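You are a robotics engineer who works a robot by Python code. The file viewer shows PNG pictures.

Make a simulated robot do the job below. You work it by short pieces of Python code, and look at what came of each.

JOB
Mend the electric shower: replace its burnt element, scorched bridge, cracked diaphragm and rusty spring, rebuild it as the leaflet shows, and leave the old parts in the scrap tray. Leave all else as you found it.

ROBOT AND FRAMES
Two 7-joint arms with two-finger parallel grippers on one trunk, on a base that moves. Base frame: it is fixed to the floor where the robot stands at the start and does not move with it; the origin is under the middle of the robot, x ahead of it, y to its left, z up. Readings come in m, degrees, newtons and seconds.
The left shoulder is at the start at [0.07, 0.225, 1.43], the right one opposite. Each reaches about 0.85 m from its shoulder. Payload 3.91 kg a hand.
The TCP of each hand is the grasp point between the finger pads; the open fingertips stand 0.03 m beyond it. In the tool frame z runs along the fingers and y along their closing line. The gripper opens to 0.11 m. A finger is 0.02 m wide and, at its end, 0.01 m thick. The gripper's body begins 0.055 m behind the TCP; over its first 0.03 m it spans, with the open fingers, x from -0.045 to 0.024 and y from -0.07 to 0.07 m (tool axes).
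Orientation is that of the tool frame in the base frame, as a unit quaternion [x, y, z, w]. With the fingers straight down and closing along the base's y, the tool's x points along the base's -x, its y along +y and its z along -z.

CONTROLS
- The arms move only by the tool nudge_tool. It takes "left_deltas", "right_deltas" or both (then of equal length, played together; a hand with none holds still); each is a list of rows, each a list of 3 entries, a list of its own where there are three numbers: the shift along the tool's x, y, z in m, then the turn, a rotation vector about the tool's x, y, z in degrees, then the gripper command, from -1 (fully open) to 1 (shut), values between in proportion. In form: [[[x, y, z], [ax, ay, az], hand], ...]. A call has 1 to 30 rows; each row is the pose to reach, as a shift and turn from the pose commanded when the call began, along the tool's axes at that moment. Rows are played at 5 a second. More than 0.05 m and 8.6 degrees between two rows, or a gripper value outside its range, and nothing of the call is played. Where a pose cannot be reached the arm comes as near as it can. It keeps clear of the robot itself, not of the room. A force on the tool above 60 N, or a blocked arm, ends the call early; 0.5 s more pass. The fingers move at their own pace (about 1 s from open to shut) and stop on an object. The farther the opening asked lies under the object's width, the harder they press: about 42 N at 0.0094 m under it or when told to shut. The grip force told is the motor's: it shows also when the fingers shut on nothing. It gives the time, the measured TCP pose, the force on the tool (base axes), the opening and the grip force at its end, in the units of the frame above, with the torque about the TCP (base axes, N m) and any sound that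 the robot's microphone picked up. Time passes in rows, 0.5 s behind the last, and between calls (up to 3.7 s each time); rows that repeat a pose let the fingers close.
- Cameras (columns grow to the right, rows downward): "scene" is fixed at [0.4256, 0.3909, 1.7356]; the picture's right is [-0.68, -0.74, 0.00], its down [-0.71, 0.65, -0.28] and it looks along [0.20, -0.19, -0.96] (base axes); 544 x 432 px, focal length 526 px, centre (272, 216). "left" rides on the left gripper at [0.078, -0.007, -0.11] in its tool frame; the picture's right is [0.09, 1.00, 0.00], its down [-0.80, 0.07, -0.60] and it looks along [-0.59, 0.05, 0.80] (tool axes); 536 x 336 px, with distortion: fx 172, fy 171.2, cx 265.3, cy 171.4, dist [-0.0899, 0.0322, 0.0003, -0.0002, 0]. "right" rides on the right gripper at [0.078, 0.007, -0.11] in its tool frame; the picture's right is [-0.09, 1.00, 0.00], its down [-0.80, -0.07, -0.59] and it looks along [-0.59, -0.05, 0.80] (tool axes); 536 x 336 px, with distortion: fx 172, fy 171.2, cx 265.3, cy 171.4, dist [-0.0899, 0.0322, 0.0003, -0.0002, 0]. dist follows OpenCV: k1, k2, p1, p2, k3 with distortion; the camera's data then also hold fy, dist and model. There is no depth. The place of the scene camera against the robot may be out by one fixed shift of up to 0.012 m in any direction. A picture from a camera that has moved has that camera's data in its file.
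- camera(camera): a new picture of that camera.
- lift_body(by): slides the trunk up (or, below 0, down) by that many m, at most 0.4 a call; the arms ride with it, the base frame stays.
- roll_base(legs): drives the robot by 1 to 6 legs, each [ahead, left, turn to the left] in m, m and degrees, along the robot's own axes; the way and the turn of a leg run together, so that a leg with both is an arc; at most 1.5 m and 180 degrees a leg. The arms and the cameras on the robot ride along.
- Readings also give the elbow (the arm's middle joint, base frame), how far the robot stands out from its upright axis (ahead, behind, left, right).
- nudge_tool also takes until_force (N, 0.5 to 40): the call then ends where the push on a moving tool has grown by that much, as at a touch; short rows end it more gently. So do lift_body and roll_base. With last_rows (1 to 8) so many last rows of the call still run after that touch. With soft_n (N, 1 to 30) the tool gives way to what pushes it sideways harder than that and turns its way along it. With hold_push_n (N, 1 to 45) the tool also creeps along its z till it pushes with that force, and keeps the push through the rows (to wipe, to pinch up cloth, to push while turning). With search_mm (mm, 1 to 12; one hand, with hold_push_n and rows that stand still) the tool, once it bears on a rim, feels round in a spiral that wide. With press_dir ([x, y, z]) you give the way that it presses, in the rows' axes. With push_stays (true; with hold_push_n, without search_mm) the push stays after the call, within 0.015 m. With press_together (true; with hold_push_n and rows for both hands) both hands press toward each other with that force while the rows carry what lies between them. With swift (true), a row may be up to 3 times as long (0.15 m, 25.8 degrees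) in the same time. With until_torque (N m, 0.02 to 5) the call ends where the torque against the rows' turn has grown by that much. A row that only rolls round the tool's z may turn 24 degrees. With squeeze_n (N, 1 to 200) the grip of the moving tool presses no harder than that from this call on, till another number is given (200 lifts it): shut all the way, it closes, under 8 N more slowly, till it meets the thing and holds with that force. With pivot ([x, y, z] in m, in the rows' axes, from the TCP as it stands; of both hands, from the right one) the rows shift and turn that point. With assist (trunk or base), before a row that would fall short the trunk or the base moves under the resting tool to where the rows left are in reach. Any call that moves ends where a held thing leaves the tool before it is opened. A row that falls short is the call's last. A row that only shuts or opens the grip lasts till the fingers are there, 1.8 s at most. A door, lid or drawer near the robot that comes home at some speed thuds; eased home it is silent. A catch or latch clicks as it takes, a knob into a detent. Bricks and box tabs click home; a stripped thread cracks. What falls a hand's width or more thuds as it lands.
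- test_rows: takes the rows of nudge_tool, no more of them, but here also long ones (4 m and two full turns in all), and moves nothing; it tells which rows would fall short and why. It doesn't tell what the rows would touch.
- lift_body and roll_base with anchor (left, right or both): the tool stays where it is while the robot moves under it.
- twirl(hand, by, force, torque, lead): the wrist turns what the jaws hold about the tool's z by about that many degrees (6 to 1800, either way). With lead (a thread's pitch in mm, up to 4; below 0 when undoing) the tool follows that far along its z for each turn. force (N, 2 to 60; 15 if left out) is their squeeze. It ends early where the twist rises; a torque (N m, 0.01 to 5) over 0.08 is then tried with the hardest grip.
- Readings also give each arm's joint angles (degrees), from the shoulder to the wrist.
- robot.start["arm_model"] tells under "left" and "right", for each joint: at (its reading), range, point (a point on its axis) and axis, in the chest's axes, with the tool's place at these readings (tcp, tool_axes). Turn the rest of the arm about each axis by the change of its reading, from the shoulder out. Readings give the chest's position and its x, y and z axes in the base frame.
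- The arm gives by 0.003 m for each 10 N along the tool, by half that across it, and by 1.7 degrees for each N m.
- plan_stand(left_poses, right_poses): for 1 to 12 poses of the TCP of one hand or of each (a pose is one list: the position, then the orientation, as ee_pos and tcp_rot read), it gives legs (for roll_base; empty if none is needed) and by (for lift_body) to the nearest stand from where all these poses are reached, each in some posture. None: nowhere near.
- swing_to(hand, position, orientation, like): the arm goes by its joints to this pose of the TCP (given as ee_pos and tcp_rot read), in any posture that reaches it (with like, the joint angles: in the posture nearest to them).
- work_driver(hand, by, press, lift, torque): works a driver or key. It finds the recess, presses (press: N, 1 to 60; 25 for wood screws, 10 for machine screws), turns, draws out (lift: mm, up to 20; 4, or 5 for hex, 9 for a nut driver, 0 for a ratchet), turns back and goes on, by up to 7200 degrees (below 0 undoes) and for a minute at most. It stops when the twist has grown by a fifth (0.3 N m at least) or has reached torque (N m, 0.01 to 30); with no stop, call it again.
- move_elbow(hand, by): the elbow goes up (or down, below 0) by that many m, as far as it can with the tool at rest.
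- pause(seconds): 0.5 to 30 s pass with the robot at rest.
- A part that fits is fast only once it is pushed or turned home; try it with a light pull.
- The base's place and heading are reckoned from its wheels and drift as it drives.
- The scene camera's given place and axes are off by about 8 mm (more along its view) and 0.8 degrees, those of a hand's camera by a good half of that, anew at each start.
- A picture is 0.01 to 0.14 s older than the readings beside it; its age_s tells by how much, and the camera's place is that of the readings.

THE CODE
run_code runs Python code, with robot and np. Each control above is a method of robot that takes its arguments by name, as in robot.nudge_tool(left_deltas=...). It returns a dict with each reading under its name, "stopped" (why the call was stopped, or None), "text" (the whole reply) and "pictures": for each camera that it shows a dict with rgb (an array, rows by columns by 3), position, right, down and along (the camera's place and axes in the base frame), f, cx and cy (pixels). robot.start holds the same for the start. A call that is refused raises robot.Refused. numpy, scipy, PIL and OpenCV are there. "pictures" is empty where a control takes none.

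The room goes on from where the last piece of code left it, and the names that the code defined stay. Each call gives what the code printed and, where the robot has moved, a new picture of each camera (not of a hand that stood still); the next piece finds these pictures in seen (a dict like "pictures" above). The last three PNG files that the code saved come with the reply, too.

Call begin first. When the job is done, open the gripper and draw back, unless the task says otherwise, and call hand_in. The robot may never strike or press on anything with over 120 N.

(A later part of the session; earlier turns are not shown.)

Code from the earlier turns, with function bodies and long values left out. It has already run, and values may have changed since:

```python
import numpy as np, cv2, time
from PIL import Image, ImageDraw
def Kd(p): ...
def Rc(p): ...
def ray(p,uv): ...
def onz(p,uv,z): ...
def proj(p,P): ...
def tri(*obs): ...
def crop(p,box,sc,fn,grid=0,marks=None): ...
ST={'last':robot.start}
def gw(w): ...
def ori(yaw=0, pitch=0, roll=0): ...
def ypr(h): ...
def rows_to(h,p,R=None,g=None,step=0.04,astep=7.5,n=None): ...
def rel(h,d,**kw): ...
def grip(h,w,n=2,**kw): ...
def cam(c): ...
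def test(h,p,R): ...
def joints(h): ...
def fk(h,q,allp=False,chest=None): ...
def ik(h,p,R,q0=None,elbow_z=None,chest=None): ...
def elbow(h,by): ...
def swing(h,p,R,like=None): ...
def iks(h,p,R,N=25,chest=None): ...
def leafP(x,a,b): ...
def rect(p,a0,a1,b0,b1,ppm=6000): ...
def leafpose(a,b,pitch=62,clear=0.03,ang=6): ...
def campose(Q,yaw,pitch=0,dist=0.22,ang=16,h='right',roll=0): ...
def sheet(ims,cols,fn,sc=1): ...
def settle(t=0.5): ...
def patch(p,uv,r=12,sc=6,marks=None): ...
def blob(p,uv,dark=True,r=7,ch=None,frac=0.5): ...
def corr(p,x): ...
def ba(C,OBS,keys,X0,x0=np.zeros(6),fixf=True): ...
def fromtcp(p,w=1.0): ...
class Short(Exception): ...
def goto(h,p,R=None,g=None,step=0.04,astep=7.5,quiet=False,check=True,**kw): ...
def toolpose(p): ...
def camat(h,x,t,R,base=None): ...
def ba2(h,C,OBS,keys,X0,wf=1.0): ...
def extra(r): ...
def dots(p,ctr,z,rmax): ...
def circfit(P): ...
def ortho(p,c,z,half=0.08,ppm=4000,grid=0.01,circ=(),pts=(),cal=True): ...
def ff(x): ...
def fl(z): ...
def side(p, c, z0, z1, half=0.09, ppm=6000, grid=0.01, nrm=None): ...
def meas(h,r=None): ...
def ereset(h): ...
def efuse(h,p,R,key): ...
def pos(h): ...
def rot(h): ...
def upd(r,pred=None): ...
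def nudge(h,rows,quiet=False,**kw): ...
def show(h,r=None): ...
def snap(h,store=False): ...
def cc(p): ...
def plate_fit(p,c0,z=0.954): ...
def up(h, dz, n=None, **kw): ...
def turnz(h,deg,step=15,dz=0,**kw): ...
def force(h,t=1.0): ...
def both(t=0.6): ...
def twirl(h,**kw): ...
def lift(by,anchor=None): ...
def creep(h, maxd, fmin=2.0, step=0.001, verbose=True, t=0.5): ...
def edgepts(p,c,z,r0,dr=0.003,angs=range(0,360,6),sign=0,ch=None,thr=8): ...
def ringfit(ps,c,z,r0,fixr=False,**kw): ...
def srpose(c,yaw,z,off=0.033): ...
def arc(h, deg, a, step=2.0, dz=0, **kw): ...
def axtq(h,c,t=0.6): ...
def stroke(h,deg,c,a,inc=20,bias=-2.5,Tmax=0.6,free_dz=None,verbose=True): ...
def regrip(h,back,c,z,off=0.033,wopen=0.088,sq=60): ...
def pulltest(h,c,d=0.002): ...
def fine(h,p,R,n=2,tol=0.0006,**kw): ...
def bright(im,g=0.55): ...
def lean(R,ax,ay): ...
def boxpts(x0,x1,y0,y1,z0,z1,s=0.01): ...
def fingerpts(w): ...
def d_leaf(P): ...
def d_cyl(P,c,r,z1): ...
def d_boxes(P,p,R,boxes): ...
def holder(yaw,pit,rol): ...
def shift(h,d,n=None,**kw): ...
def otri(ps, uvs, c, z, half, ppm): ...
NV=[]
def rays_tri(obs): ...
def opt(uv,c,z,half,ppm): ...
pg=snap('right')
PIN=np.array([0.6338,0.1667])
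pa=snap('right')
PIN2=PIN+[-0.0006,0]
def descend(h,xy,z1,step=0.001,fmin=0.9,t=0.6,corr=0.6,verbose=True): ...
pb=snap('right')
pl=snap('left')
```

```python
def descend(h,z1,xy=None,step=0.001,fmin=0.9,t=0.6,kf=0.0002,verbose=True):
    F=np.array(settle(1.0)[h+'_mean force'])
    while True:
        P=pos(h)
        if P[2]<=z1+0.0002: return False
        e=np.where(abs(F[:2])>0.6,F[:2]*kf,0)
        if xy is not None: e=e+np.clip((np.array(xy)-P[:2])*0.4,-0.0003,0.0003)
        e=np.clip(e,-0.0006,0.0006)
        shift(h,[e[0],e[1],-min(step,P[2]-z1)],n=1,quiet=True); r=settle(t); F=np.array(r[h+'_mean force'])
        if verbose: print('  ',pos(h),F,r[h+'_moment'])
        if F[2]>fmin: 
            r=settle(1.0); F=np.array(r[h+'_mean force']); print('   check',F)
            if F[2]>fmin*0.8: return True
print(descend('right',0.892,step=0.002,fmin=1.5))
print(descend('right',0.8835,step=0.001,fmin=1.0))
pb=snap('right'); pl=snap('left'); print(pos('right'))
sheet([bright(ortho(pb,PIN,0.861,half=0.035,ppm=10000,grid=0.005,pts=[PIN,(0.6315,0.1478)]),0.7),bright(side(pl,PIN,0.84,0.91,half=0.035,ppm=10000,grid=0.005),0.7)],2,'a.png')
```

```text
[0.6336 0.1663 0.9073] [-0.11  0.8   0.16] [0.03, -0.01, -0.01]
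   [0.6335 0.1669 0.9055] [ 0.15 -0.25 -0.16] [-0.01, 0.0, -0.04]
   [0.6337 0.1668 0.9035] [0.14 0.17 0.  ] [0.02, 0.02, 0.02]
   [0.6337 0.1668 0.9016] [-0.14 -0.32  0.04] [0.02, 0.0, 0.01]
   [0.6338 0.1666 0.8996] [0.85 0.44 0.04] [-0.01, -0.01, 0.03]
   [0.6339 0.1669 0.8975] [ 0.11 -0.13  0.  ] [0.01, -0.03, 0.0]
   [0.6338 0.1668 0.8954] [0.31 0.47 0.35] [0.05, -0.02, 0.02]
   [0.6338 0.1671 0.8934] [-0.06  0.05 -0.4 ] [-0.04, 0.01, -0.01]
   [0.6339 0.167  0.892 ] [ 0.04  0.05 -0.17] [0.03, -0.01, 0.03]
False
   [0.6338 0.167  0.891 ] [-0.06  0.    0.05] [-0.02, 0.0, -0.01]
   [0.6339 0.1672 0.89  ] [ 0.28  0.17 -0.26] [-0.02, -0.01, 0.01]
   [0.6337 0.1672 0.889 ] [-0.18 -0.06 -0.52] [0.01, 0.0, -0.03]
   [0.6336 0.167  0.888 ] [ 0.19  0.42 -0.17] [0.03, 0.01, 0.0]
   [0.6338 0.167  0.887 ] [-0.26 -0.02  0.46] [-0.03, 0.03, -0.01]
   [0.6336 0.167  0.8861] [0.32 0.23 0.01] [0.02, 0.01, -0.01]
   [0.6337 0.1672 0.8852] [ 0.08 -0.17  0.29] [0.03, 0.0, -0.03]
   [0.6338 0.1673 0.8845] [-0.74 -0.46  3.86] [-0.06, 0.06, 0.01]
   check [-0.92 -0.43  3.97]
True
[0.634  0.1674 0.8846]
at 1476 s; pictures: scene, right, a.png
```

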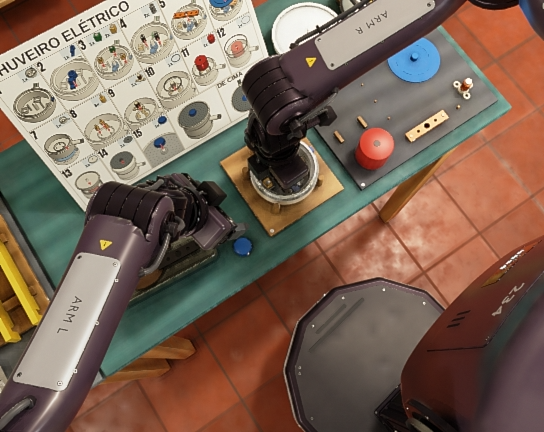

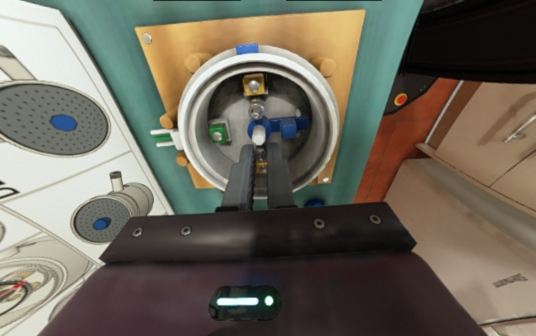

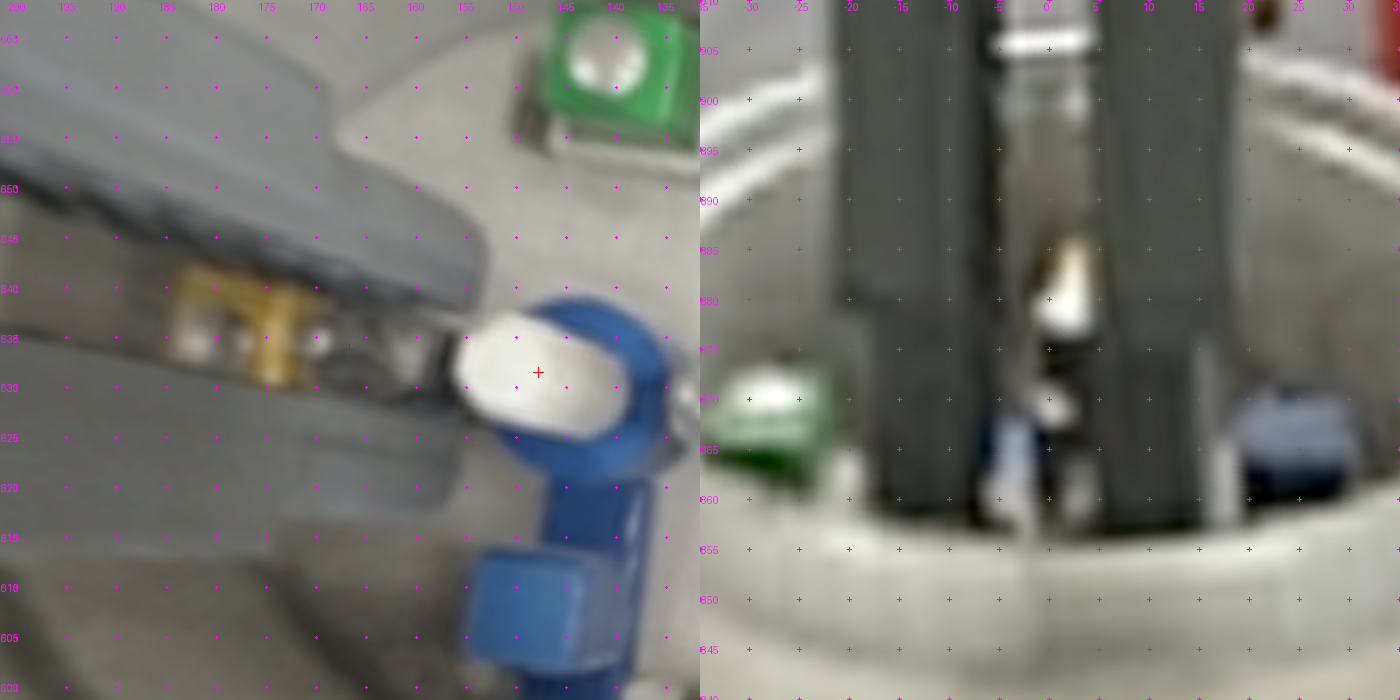

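```python
up('right',0.0005,quiet=True)
grip('right',0.020,n=3)
up('right',0.02,quiet=True)
goto('right',[0.6315,0.1475,0.925],ori(82.4),g=gw(0.05),quiet=True); settle(0.8); V1=[snap('right')]
goto('left',[0.63,0.33,0.98],ori(-90,30),quiet=True)
for yaw in (172.4,230):
    goto('right',[0.6315,0.1475,0.925],ori(yaw),quiet=True); settle(0.8); V1.append(snap('right'))
sheet([bright(ortho(p,(0.6315,0.1475),0.869,half=0.05,ppm=6000),0.7) for p in V1],3,'a.png')
```

```text
r p [0.6339 0.1673 0.8852] ypr [82.5  0.1 -0.3] F [0.6, 0.2, -1.1] M [0.0, 0.02, -0.01] w 0.02 gf 0.1
at 1491 s; pictures: scene, right, left, a.png
```

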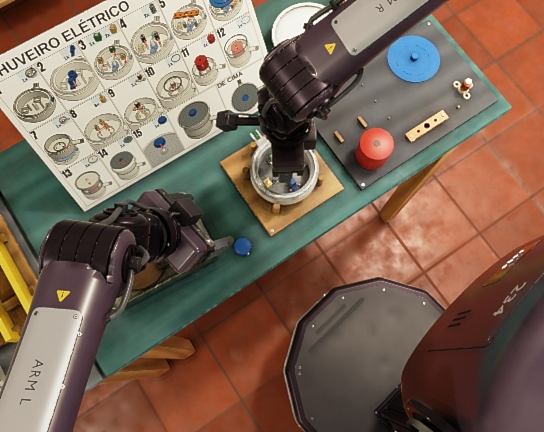

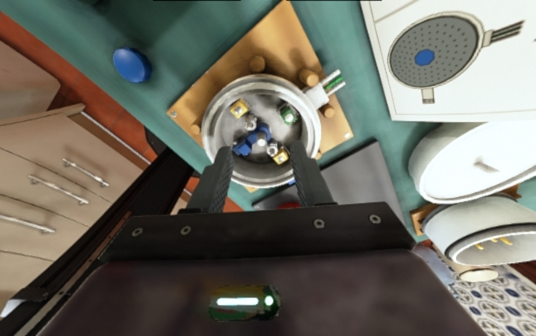

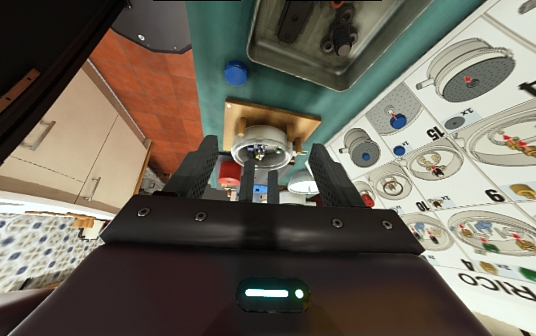

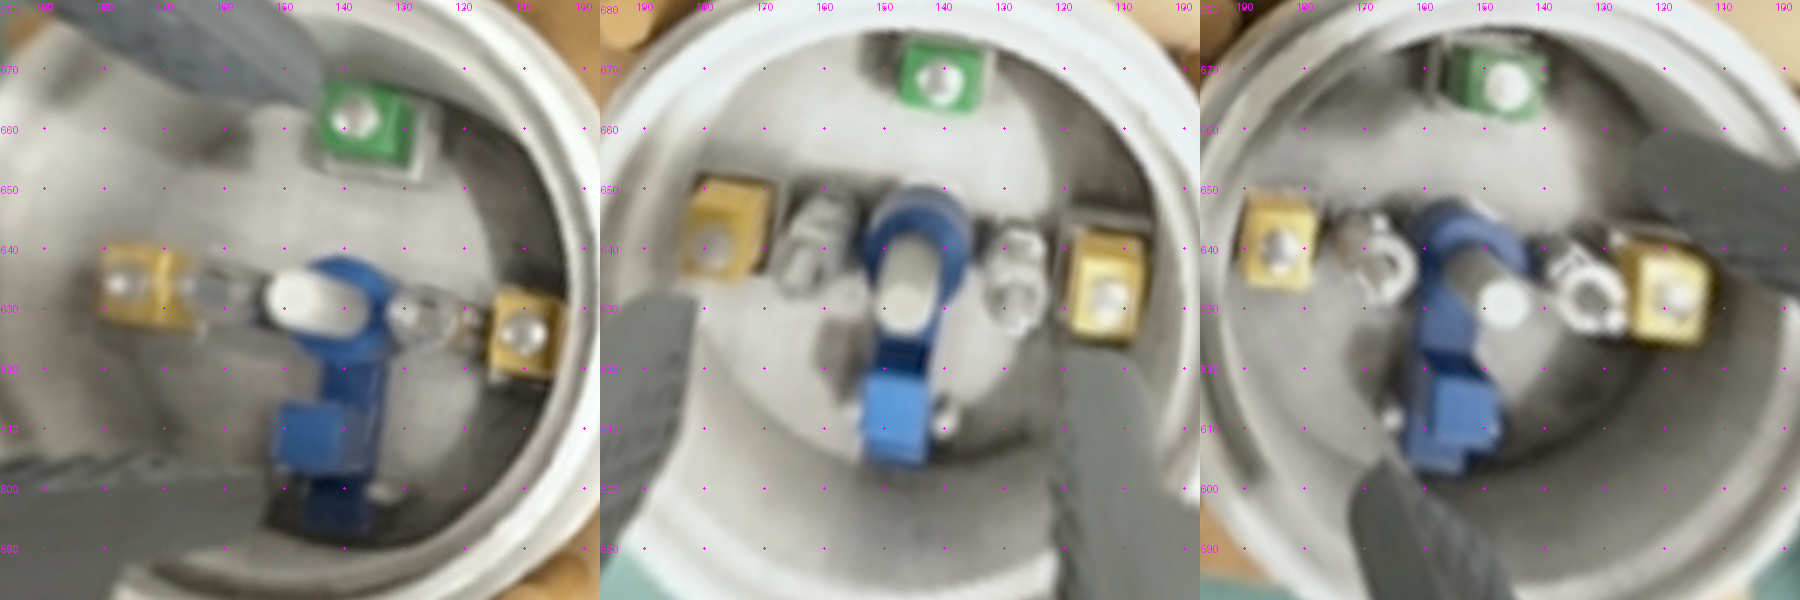

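```python
up('right',0.03,quiet=True)
goto('right',[0.58,0.02,0.96],ori(190),quiet=True)
cb=(0.516,-0.107)
goto('right',[*cb,0.95],ori(171),quiet=True)
BV=[]
for yaw in (200,140,81,30):
    try:
        goto('right',[*cb,0.905],ori(yaw),quiet=True); settle(0.8); BV.append(snap('right')); print(joints('right'))
    except Exception as e: print(e)
sheet([bright(ortho(p,cb,0.84,half=0.055,ppm=6000),0.8) for p in BV],2,'a.png')
```

```text
[100.4, 68.4, -131.4, 122.9, -60.7, -13.5, -60.1]
[94.0, 70.6, -124.1, 122.3, -62.9, -14.8, -2.3]
[88.5, 71.7, -116.8, 121.8, -65.7, -14.9, 55.8]
[83.4, 72.3, -111.3, 121.9, -66.9, -16.1, 106.8]
at 1507 s; pictures: scene, right, a.png
```

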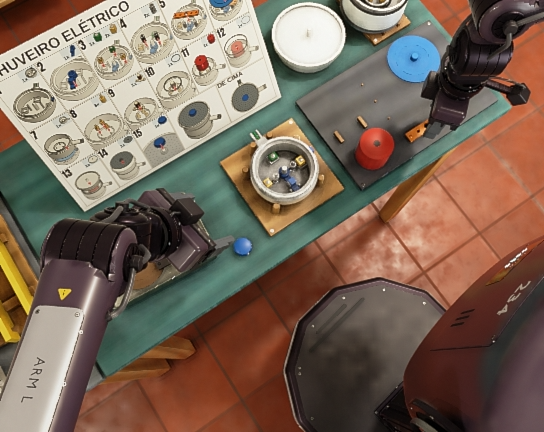

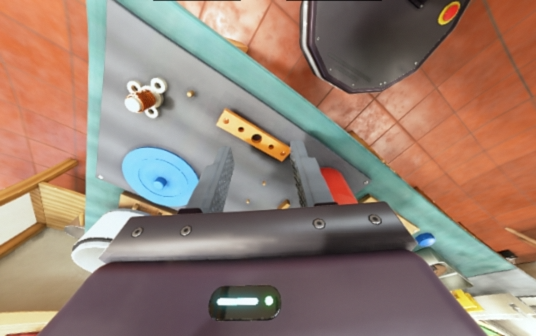

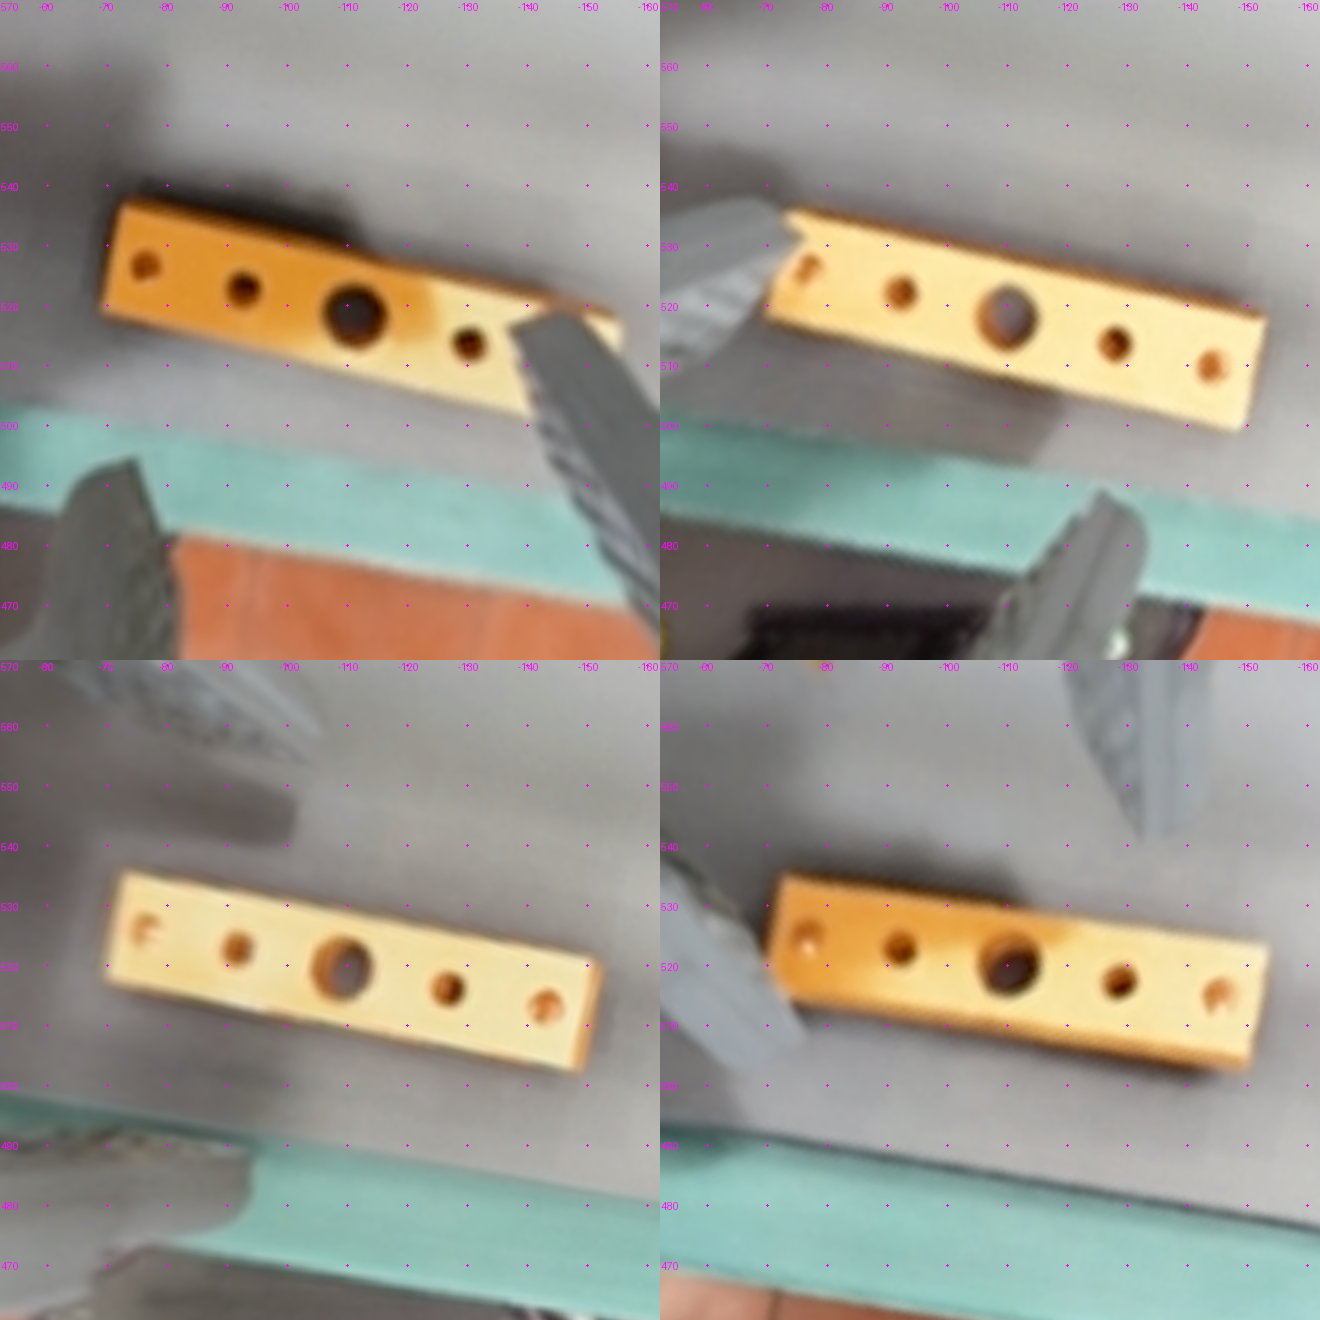

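```python
D={}
for nm,uv in dict(rivP=[(146,266),(148,268),(146,270),(147,277)],hP=[(243,289),(241,292),(237,289),(241,289)],c=[(354,316),(347,318),(342,308),(348,305)],hM=[(470,344),(455,343),(448,329),(459,321)],rivM=[None,(552,366),(545,346),(559,336)]).items():
    X,e=otri(BV,uv,cb,0.84,0.055,6000); D[nm]=X; print(nm,X,e)
v=D['rivP']-D['rivM']; print(np.degrees(np.arctan2(v[1],v[0])),np.degrees(np.arcsin(v[2]/np.linalg.norm(v))),np.linalg.norm(v))
v=D['hP']-D['hM']; print(np.degrees(np.arctan2(v[1],v[0])),np.degrees(np.arcsin(v[2]/np.linalg.norm(v))),np.linalg.norm(v))
crop(V1[1],(380,0,536,200),5,'a.png') if False else None
for i,p in enumerate([pg,NV[0],NV[1],NV[2]]): print(proj(cc(p),np.array([D['c']])))
```

```text
rivP [ 0.526  -0.0759  0.8386] [0.0003 0.     0.0005 0.0004]
hP [ 0.5227 -0.0923  0.8406] [0.0004 0.0003 0.0004 0.0001]
c [ 0.5191 -0.1105  0.8427] [0.0004 0.0004 0.0003 0.0002]
hM [ 0.5155 -0.1288  0.8449] [0.0005 0.0002 0.0005 0.0002]
rivM [ 0.5123 -0.1447  0.8468] [0.0002 0.0004 0.0002]
78.7883797577052 -6.668710120537141 0.07058336483583183
78.90624029652669 -6.642515847601168 0.03742784343390713
[ 608.8692 -183.6361]
[439.051  -46.6676]
[412.3815 136.6651]
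[345.4704 205.8228]
at 1507 s; pictures: none, as the robot has not moved
```

```python
Rb=ori(78.85,-6.65); vx=(D['rivM']-D['rivP']); vx/=np.linalg.norm(vx); print(Rb.apply([1,0,0]),vx)
Cb=(D['c']+D['hP']+D['hM'])/3; zb=Rb.apply([0,0,1.])
goto('right',Cb-zb*0.06,Rb,g=gw(0.03),quiet=True)
fine('right',Cb-zb*0.04,Rb,tol=0.0004); settle(0.6); p1=snap('right')
fine('right',Cb-zb*0.0245,Rb,tol=0.0003,n=3); force('right'); p2=snap('right')
def tortho(p,h_pos,h_rot,d,half=0.05,ppm=8000,grid=0.005,pts=(),circ=()):
    # picture rectified on the tool plane z=d; tool x is up, tool y to the right
    q=cc(p); n=int(2*half*ppm); t=np.linspace(half,-half,n); Yy,Xx=np.meshgrid(-t,t)
    P=h_rot.apply(np.stack([Xx.ravel(),Yy.ravel(),np.full(n*n,d)],1))+h_pos
    uv=proj(q,P).astype(np.float32).reshape(n,n,2); im=Image.fromarray(cv2.remap(p['rgb'],uv[...,0],uv[...,1],cv2.INTER_CUBIC)); dr=ImageDraw.Draw(im)
    f=lambda x,y:((half+y)/(2*half)*(n-1),(half-x)/(2*half)*(n-1))
    if grid:
        g=np.arange(-np.floor(half/grid),np.floor(half/grid)+1)*grid
        for x in g:
            dr.text((1,f(x,0)[1]-5),'%d'%round(x*1000),fill=(255,0,255)); dr.text((f(0,x)[0]-6,1),'%d'%round(x*1000),fill=(255,0,255))
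            for y in g:
                u,v=f(x,y); dr.line([u-1,v,u+1,v],fill=(255,0,255)); dr.line([u,v-1,u,v+1],fill=(255,0,255))
    for x,y in pts:
        u,v=f(x,y); dr.line([u-5,v,u+5,v],fill=(255,0,0)); dr.line([u,v-5,u,v+5],fill=(255,0,0))
    for x,y,r in circ:
        for a in np.arange(0,360,10 if r>0.01 else 30):
            u,v=f(x+r*np.cos(np.radians(a)),y+r*np.sin(np.radians(a))); dr.ellipse([u-1,v-1,u+1,v+1],fill=(0,255,0))
    return im
HP=[(0,0),(0.0187,0),(-0.0187,0),(0.0353,0),(-0.0353,0)]
sheet([bright(tortho(p2,pos('right'),rot('right'),0.0245,pts=HP),0.8)],1,'a.png')
```

```text
[-0.1921 -0.9745  0.1158] [-0.1931 -0.9743  0.1161]
r p [ 0.5201 -0.1058  0.8823] ypr [78.8 -6.7 -0. ] F [-0.9, -0.1, 0.1] M [0.0, 0.0, 0.01] w 0.032 gf 0.0
r p [ 0.5195 -0.1077  0.8672] ypr [78.9 -6.6  0. ] F [-0.4, -0.7, -0.6] M [0.01, -0.02, 0.01] w 0.0311 gf 0.0
   mean F [-0.28, -0.11, -0.11] M [-0.01, 0.06, -0.02]
at 1515 s; pictures: scene, right, a.png
```

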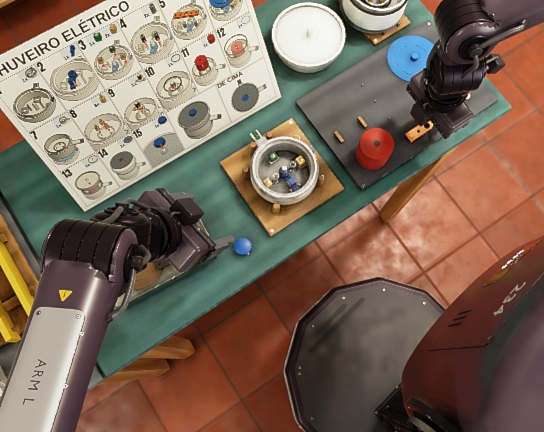

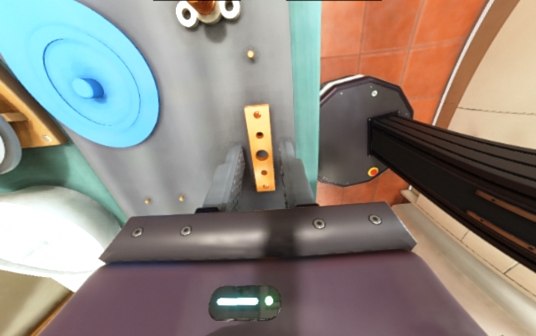

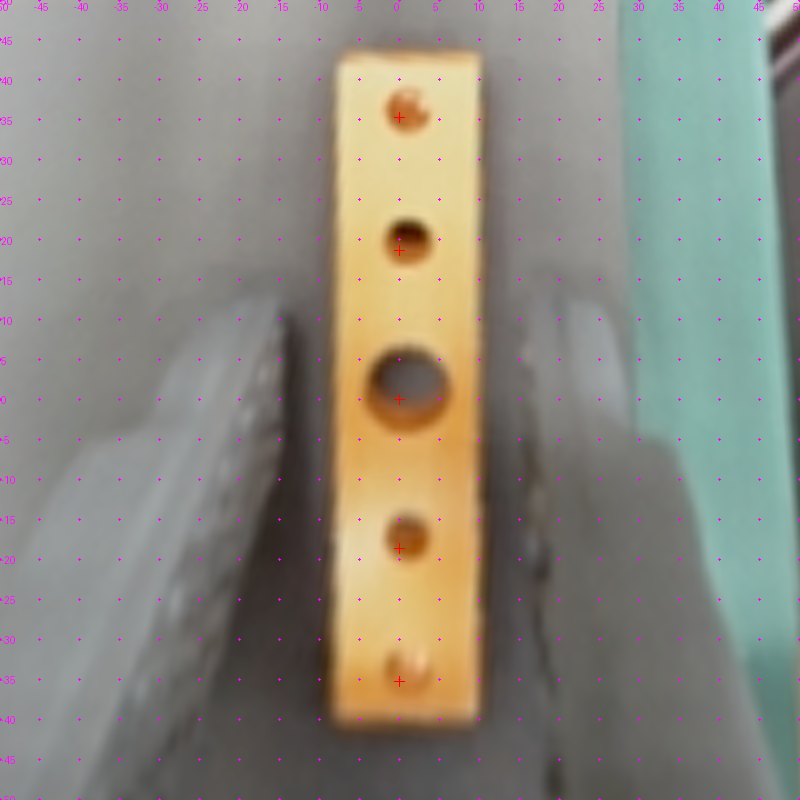

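```python
shift('right',rot('right').apply([0.0007,0.0003,0]),quiet=True)
grip('right',0.0,n=5,squeeze_n=20); force('right')
up('right',0.01,quiet=True); force('right')
up('right',0.04,quiet=True)
goto('right',[0.53,-0.09,0.935],ori(82.4),quiet=True); settle(0.8)
p=snap('right'); print(pos('right'),ST['last']['right_grip_width'])
sheet([bright(tortho(p,pos('right'),rot('right'),0.0245,pts=HP),0.8)],1,'a.png')
```

```text
r p [ 0.5194 -0.1088  0.8679] ypr [79.  -6.7  0.2] F [1.1, 0.0, 0.6] M [0.01, -0.01, -0.03] w 0.0177 gf 17.3
   mean F [0.16, -0.14, -0.22] M [0.0, 0.01, -0.03]
   mean F [-0.03, -0.11, -0.08] M [0.02, -0.01, 0.02]
[ 0.5299 -0.0893  0.9356] 0.0177
at 1526 s; pictures: scene, right, a.png
```

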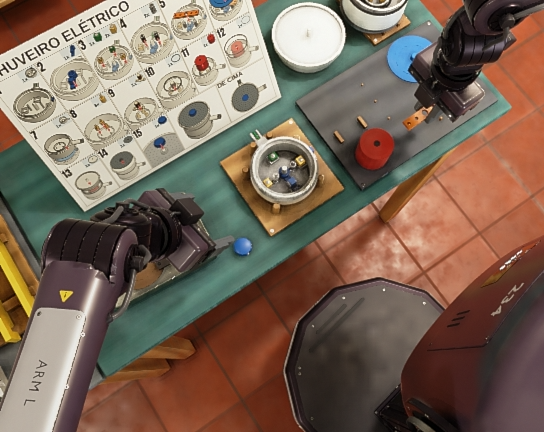

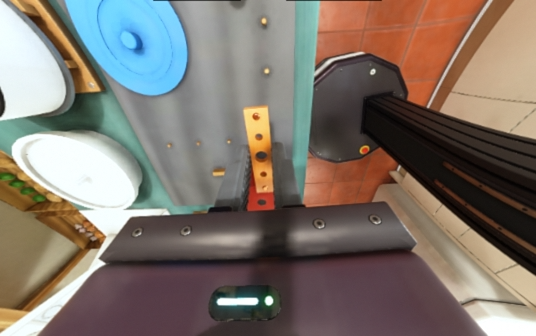

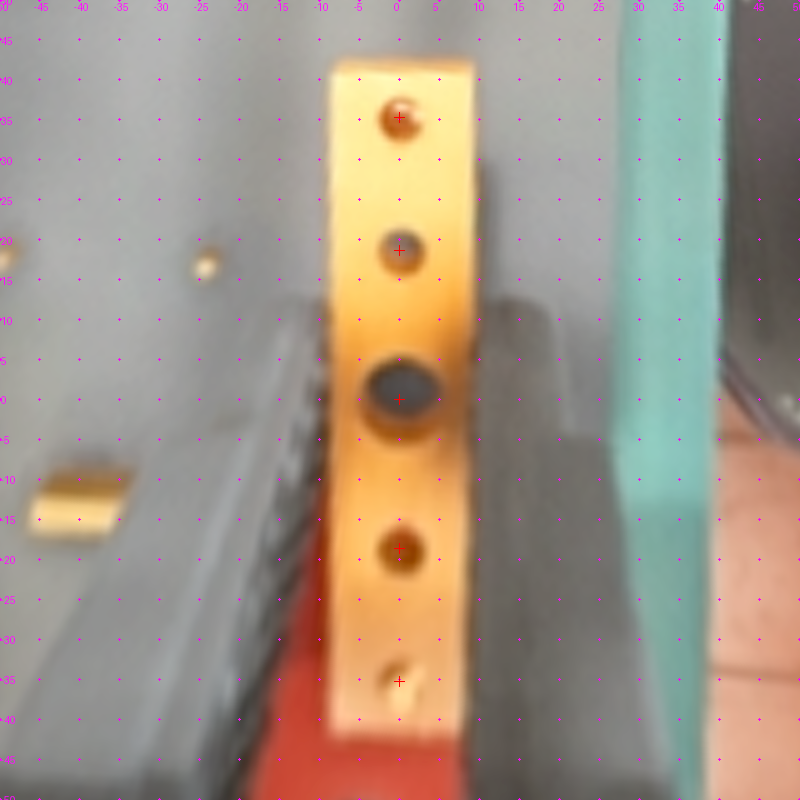

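```python
goto('right',[0.56,0.0,0.96],ori(82.5),quiet=True)
CP=np.array([0.6313,0.1480])
goto('right',[*CP,0.95],ori(82.5),quiet=True)
fine('right',[*CP,0.915],ori(82.5),tol=0.0004); settle(0.8); pa=snap('right'); Pa=(pos('right').copy(),rot('right'))
goto('left',[0.645,0.29,0.94],ori(-97.5,25),quiet=True)
fine('right',[*CP,0.902],ori(82.5),tol=0.0003,n=3); force('right'); pb=snap('right'); pl=snap('left')
sheet([bright(tortho(pa,*Pa,Pa[0][2]-0.869,pts=HP),0.8),bright(tortho(pb,pos('right'),rot('right'),pos('right')[2]-0.869,pts=HP),0.8)],2,'a.png')
sheet([bright(side(pl,CP,0.84,0.91,half=0.035,ppm=10000,grid=0.005),0.7)],1,'b.png')
```

```text
r p [0.6312 0.1481 0.9151] ypr [82.5  0.   0.1] F [0.7, -0.7, 0.9] M [0.01, 0.03, -0.01] w 0.0177 gf 17.2
r p [0.6311 0.1481 0.9018] ypr [82.5 -0.   0. ] F [-1.3, -0.9, 4.0] M [-0.09, 0.04, -0.05] w 0.0177 gf 17.1
   mean F [-0.5, -0.28, 4.2] M [-0.1, 0.04, 0.0]
at 1537 s; pictures: scene, right, left, a.png, b.png
```

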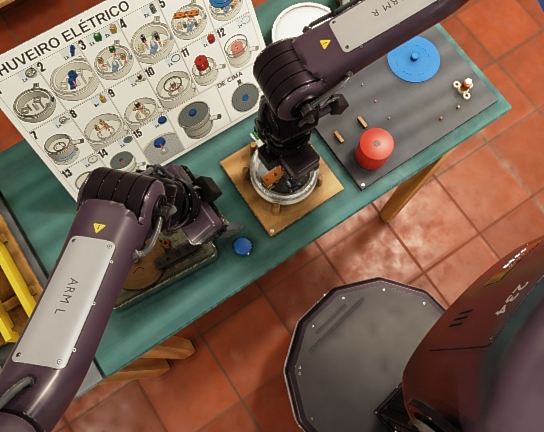

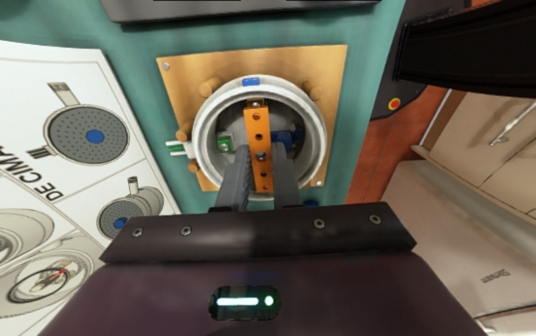

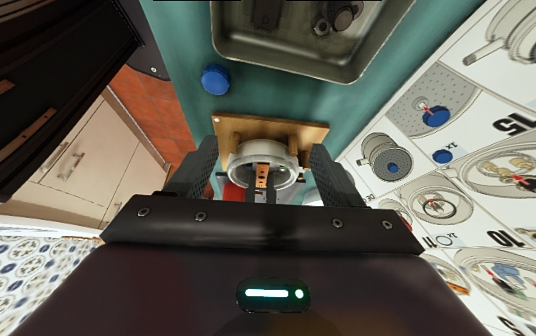

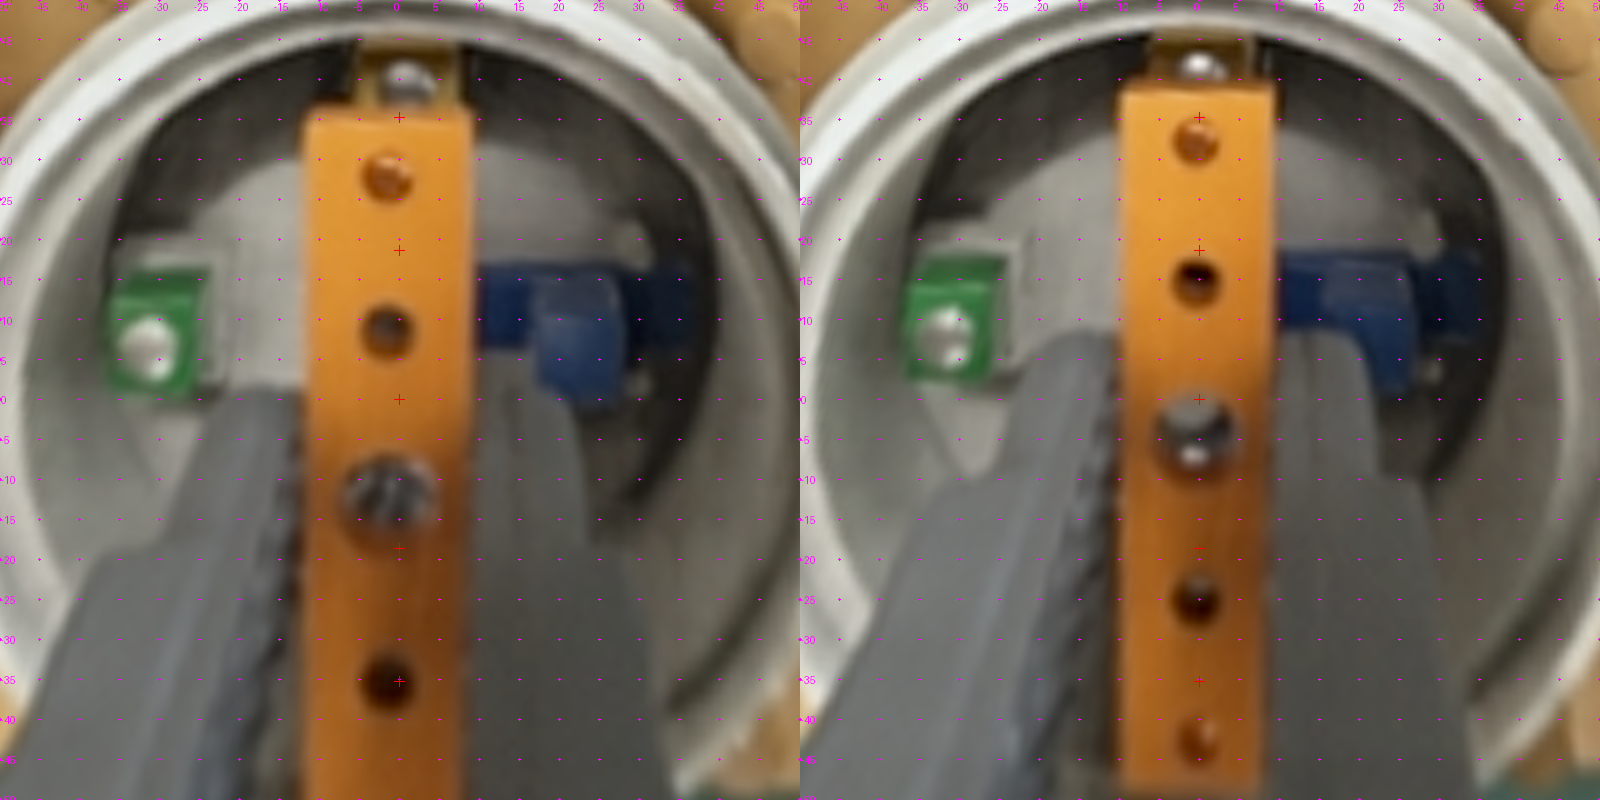

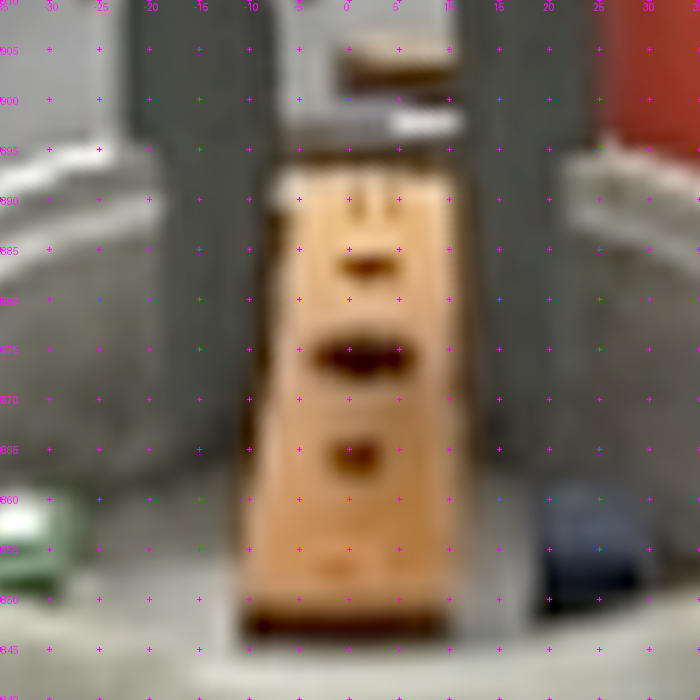

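```python
up('right',0.003,quiet=True)
ux=ori(82.5).apply([1,0,0])[:2]
CP2=CP+ux*0.0013
fine('right',[*CP2,0.9045],ori(82.5),tol=0.0003,n=3)
print(descend('right',0.897,xy=CP2,step=0.001,fmin=1.2))
pb=snap('right'); pl=snap('left')
sheet([bright(tortho(pb,pos('right'),rot('right'),0.027,pts=HP,half=0.045,ppm=8000),0.8),bright(side(pl,CP,0.83,0.92,half=0.045,ppm=8000,grid=0.005),0.7)],2,'a.png')
```

```text
r p [0.6311 0.1468 0.9044] ypr [82.5  0.  -0. ] F [-0.1, 0.8, 0.1] M [-0.02, -0.02, -0.03] w 0.0177 gf 17.3
   [0.6309 0.1465 0.9036] [ 0.22 -0.27 -0.39] [0.0, -0.03, 0.02]
   [0.6309 0.1464 0.9023] [-0.4  -0.22  0.06] [0.01, -0.01, -0.01]
   [0.6311 0.1463 0.9013] [ 0.04 -0.15 -0.33] [-0.02, -0.01, 0.0]
   [0.6309 0.1463 0.9004] [1.45 0.06 0.52] [0.0, -0.08, -0.04]
   [0.6311 0.1466 0.8993] [ 0.14  0.14 -0.15] [-0.01, -0.03, -0.01]
   [0.6312 0.1466 0.8982] [ 0.22  0.   -0.22] [0.02, 0.0, -0.01]
   [0.6312 0.1469 0.8973] [-0.22  0.03 -0.33] [0.0, 0.01, 0.03]
   [0.6312 0.1468 0.897 ] [-0.02 -0.03  0.03] [0.04, 0.0, -0.01]
False
at 1550 s; pictures: scene, right, a.png
```

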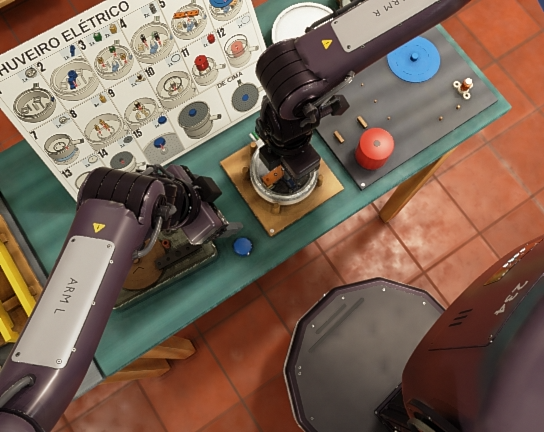

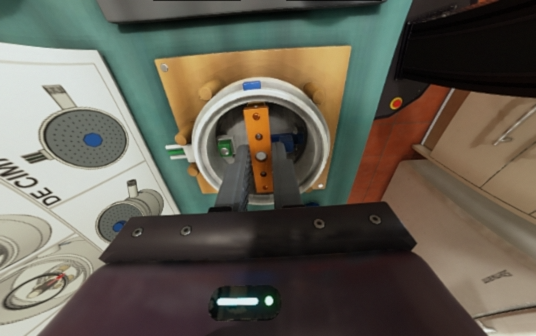

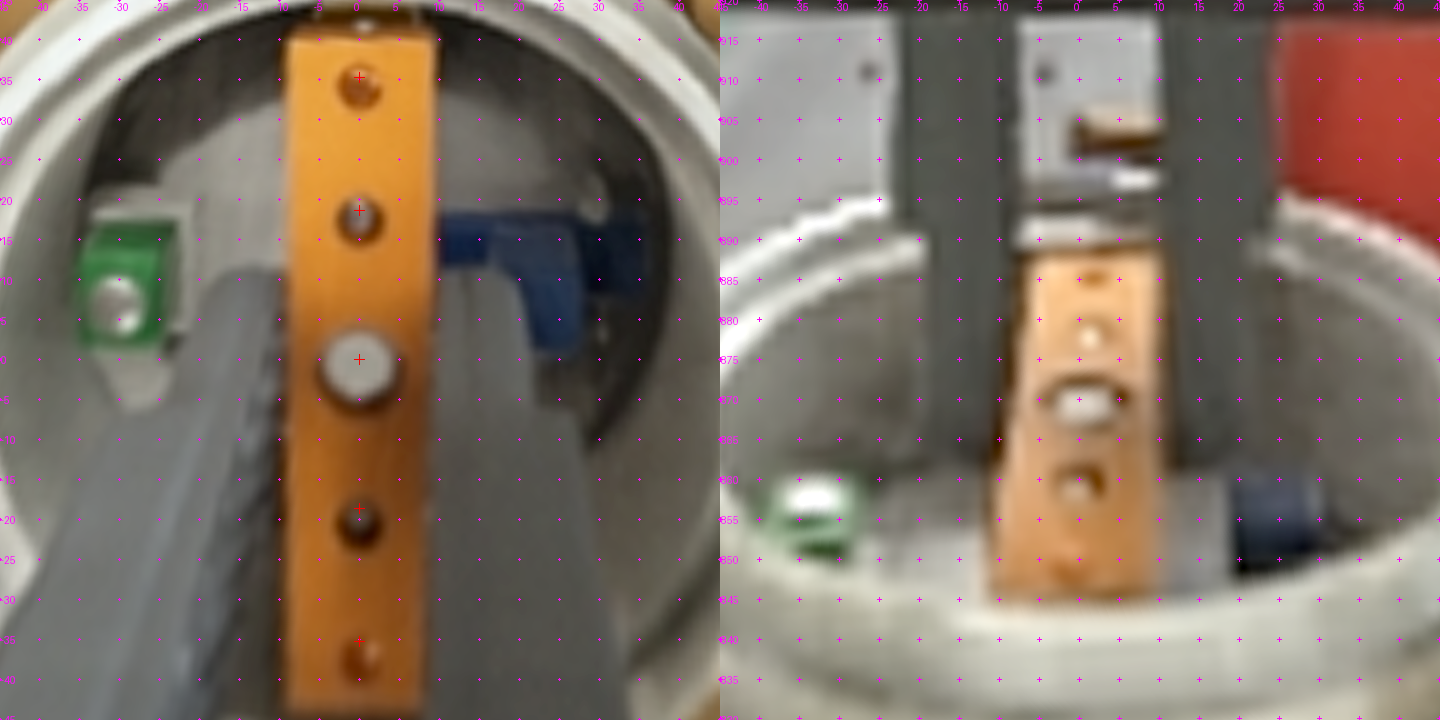

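```python
print(descend('right',0.890,xy=(0.6312,0.1468),step=0.001,fmin=1.0))
up('right',0.0004,quiet=True)
grip('right',0.026,n=3)
up('right',0.02,quiet=True)
goto('left',[0.63,0.33,0.98],ori(-90,30),quiet=True)
goto('right',[0.6315,0.1475,0.925],ori(82.4),g=gw(0.06),quiet=True); settle(0.8); V2=[snap('right')]
for yaw in (172.4,262):
    goto('right',[0.6315,0.1475,0.925],ori(yaw),quiet=True); settle(0.8); V2.append(snap('right'))
sheet([bright(ortho(p,(0.6315,0.1475),0.866,half=0.06,ppm=5000),0.7) for p in V2],3,'a.png')
```

```text
[0.6311 0.1469 0.8959] [-0.28 -0.12 -0.02] [-0.04, -0.03, 0.03]
   [0.6311 0.1469 0.895 ] [-0.3  -0.05 -0.09] [0.03, 0.03, -0.01]
   [0.6311 0.1467 0.894 ] [ 0.06  0.01 -0.26] [0.02, 0.02, 0.0]
   [0.6312 0.1465 0.8932] [0.04 0.16 0.06] [-0.03, -0.05, 0.0]
   [0.6314 0.1466 0.8925] [0.54 0.14 0.9 ] [-0.01, 0.0, 0.03]
   [0.6314 0.1467 0.8919] [ 0.06 -0.24  2.  ] [-0.02, 0.0, 0.01]
   check [-0.23 -0.23  2.23]
True
r p [0.6316 0.1467 0.8924] ypr [82.5  0.2 -0.1] F [0.0, -0.1, 0.5] M [0.0, -0.01, 0.0] w 0.0254 gf 0.0
at 1573 s; pictures: scene, right, left, a.png
```

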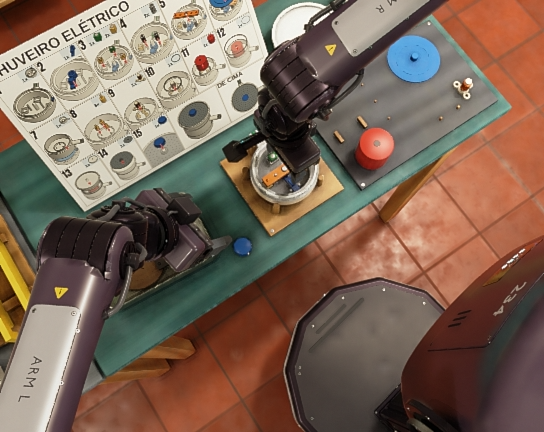

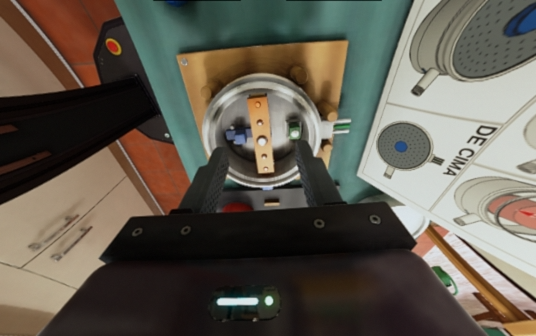

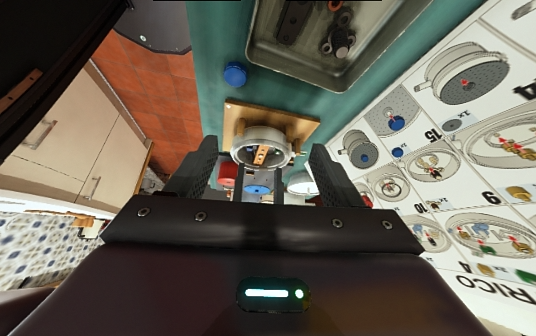

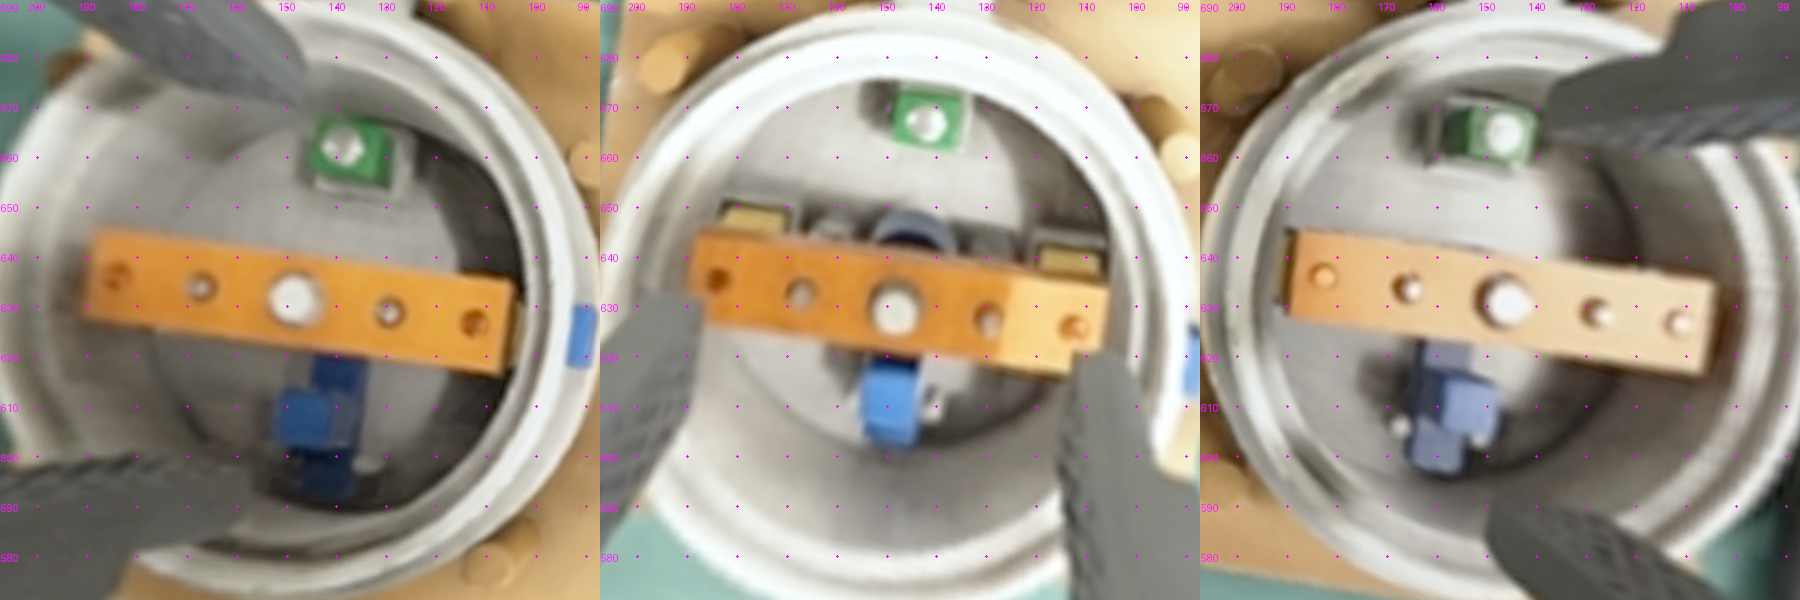

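```python
sheet([bright(ortho(p,(0.6315,0.1475),0.877,half=0.065,ppm=4600,circ=[(0.6313,0.1478,0.052),(0.6313,0.1478,0.0545)]),1.3) for p in V2],3,'b.png')
up('right',0.03,quiet=True)
goto('right',[0.60,0.0,0.96],ori(200),quiet=True)
cd=(0.633,-0.200)
goto('right',[0.62,-0.19,0.96],ori(171),quiet=True)
DV=[]
for yaw in (171,120,70):
    goto('right',[0.625,-0.20,0.925],ori(yaw),quiet=True); settle(0.8); DV.append(snap('right')); print(joints('right'))
sheet([bright(ortho(p,cd,0.835,half=0.065,ppm=4600),0.9) for p in DV],3,'a.png')
```

```text
[95.3, 66.2, -120.0, 95.3, -64.6, -0.4, -52.5]
[89.1, 66.8, -112.0, 94.9, -67.2, -2.1, -2.4]
[83.0, 67.5, -104.8, 94.0, -68.8, -4.4, 46.0]
at 1589 s; pictures: scene, right, b.png, a.png
```

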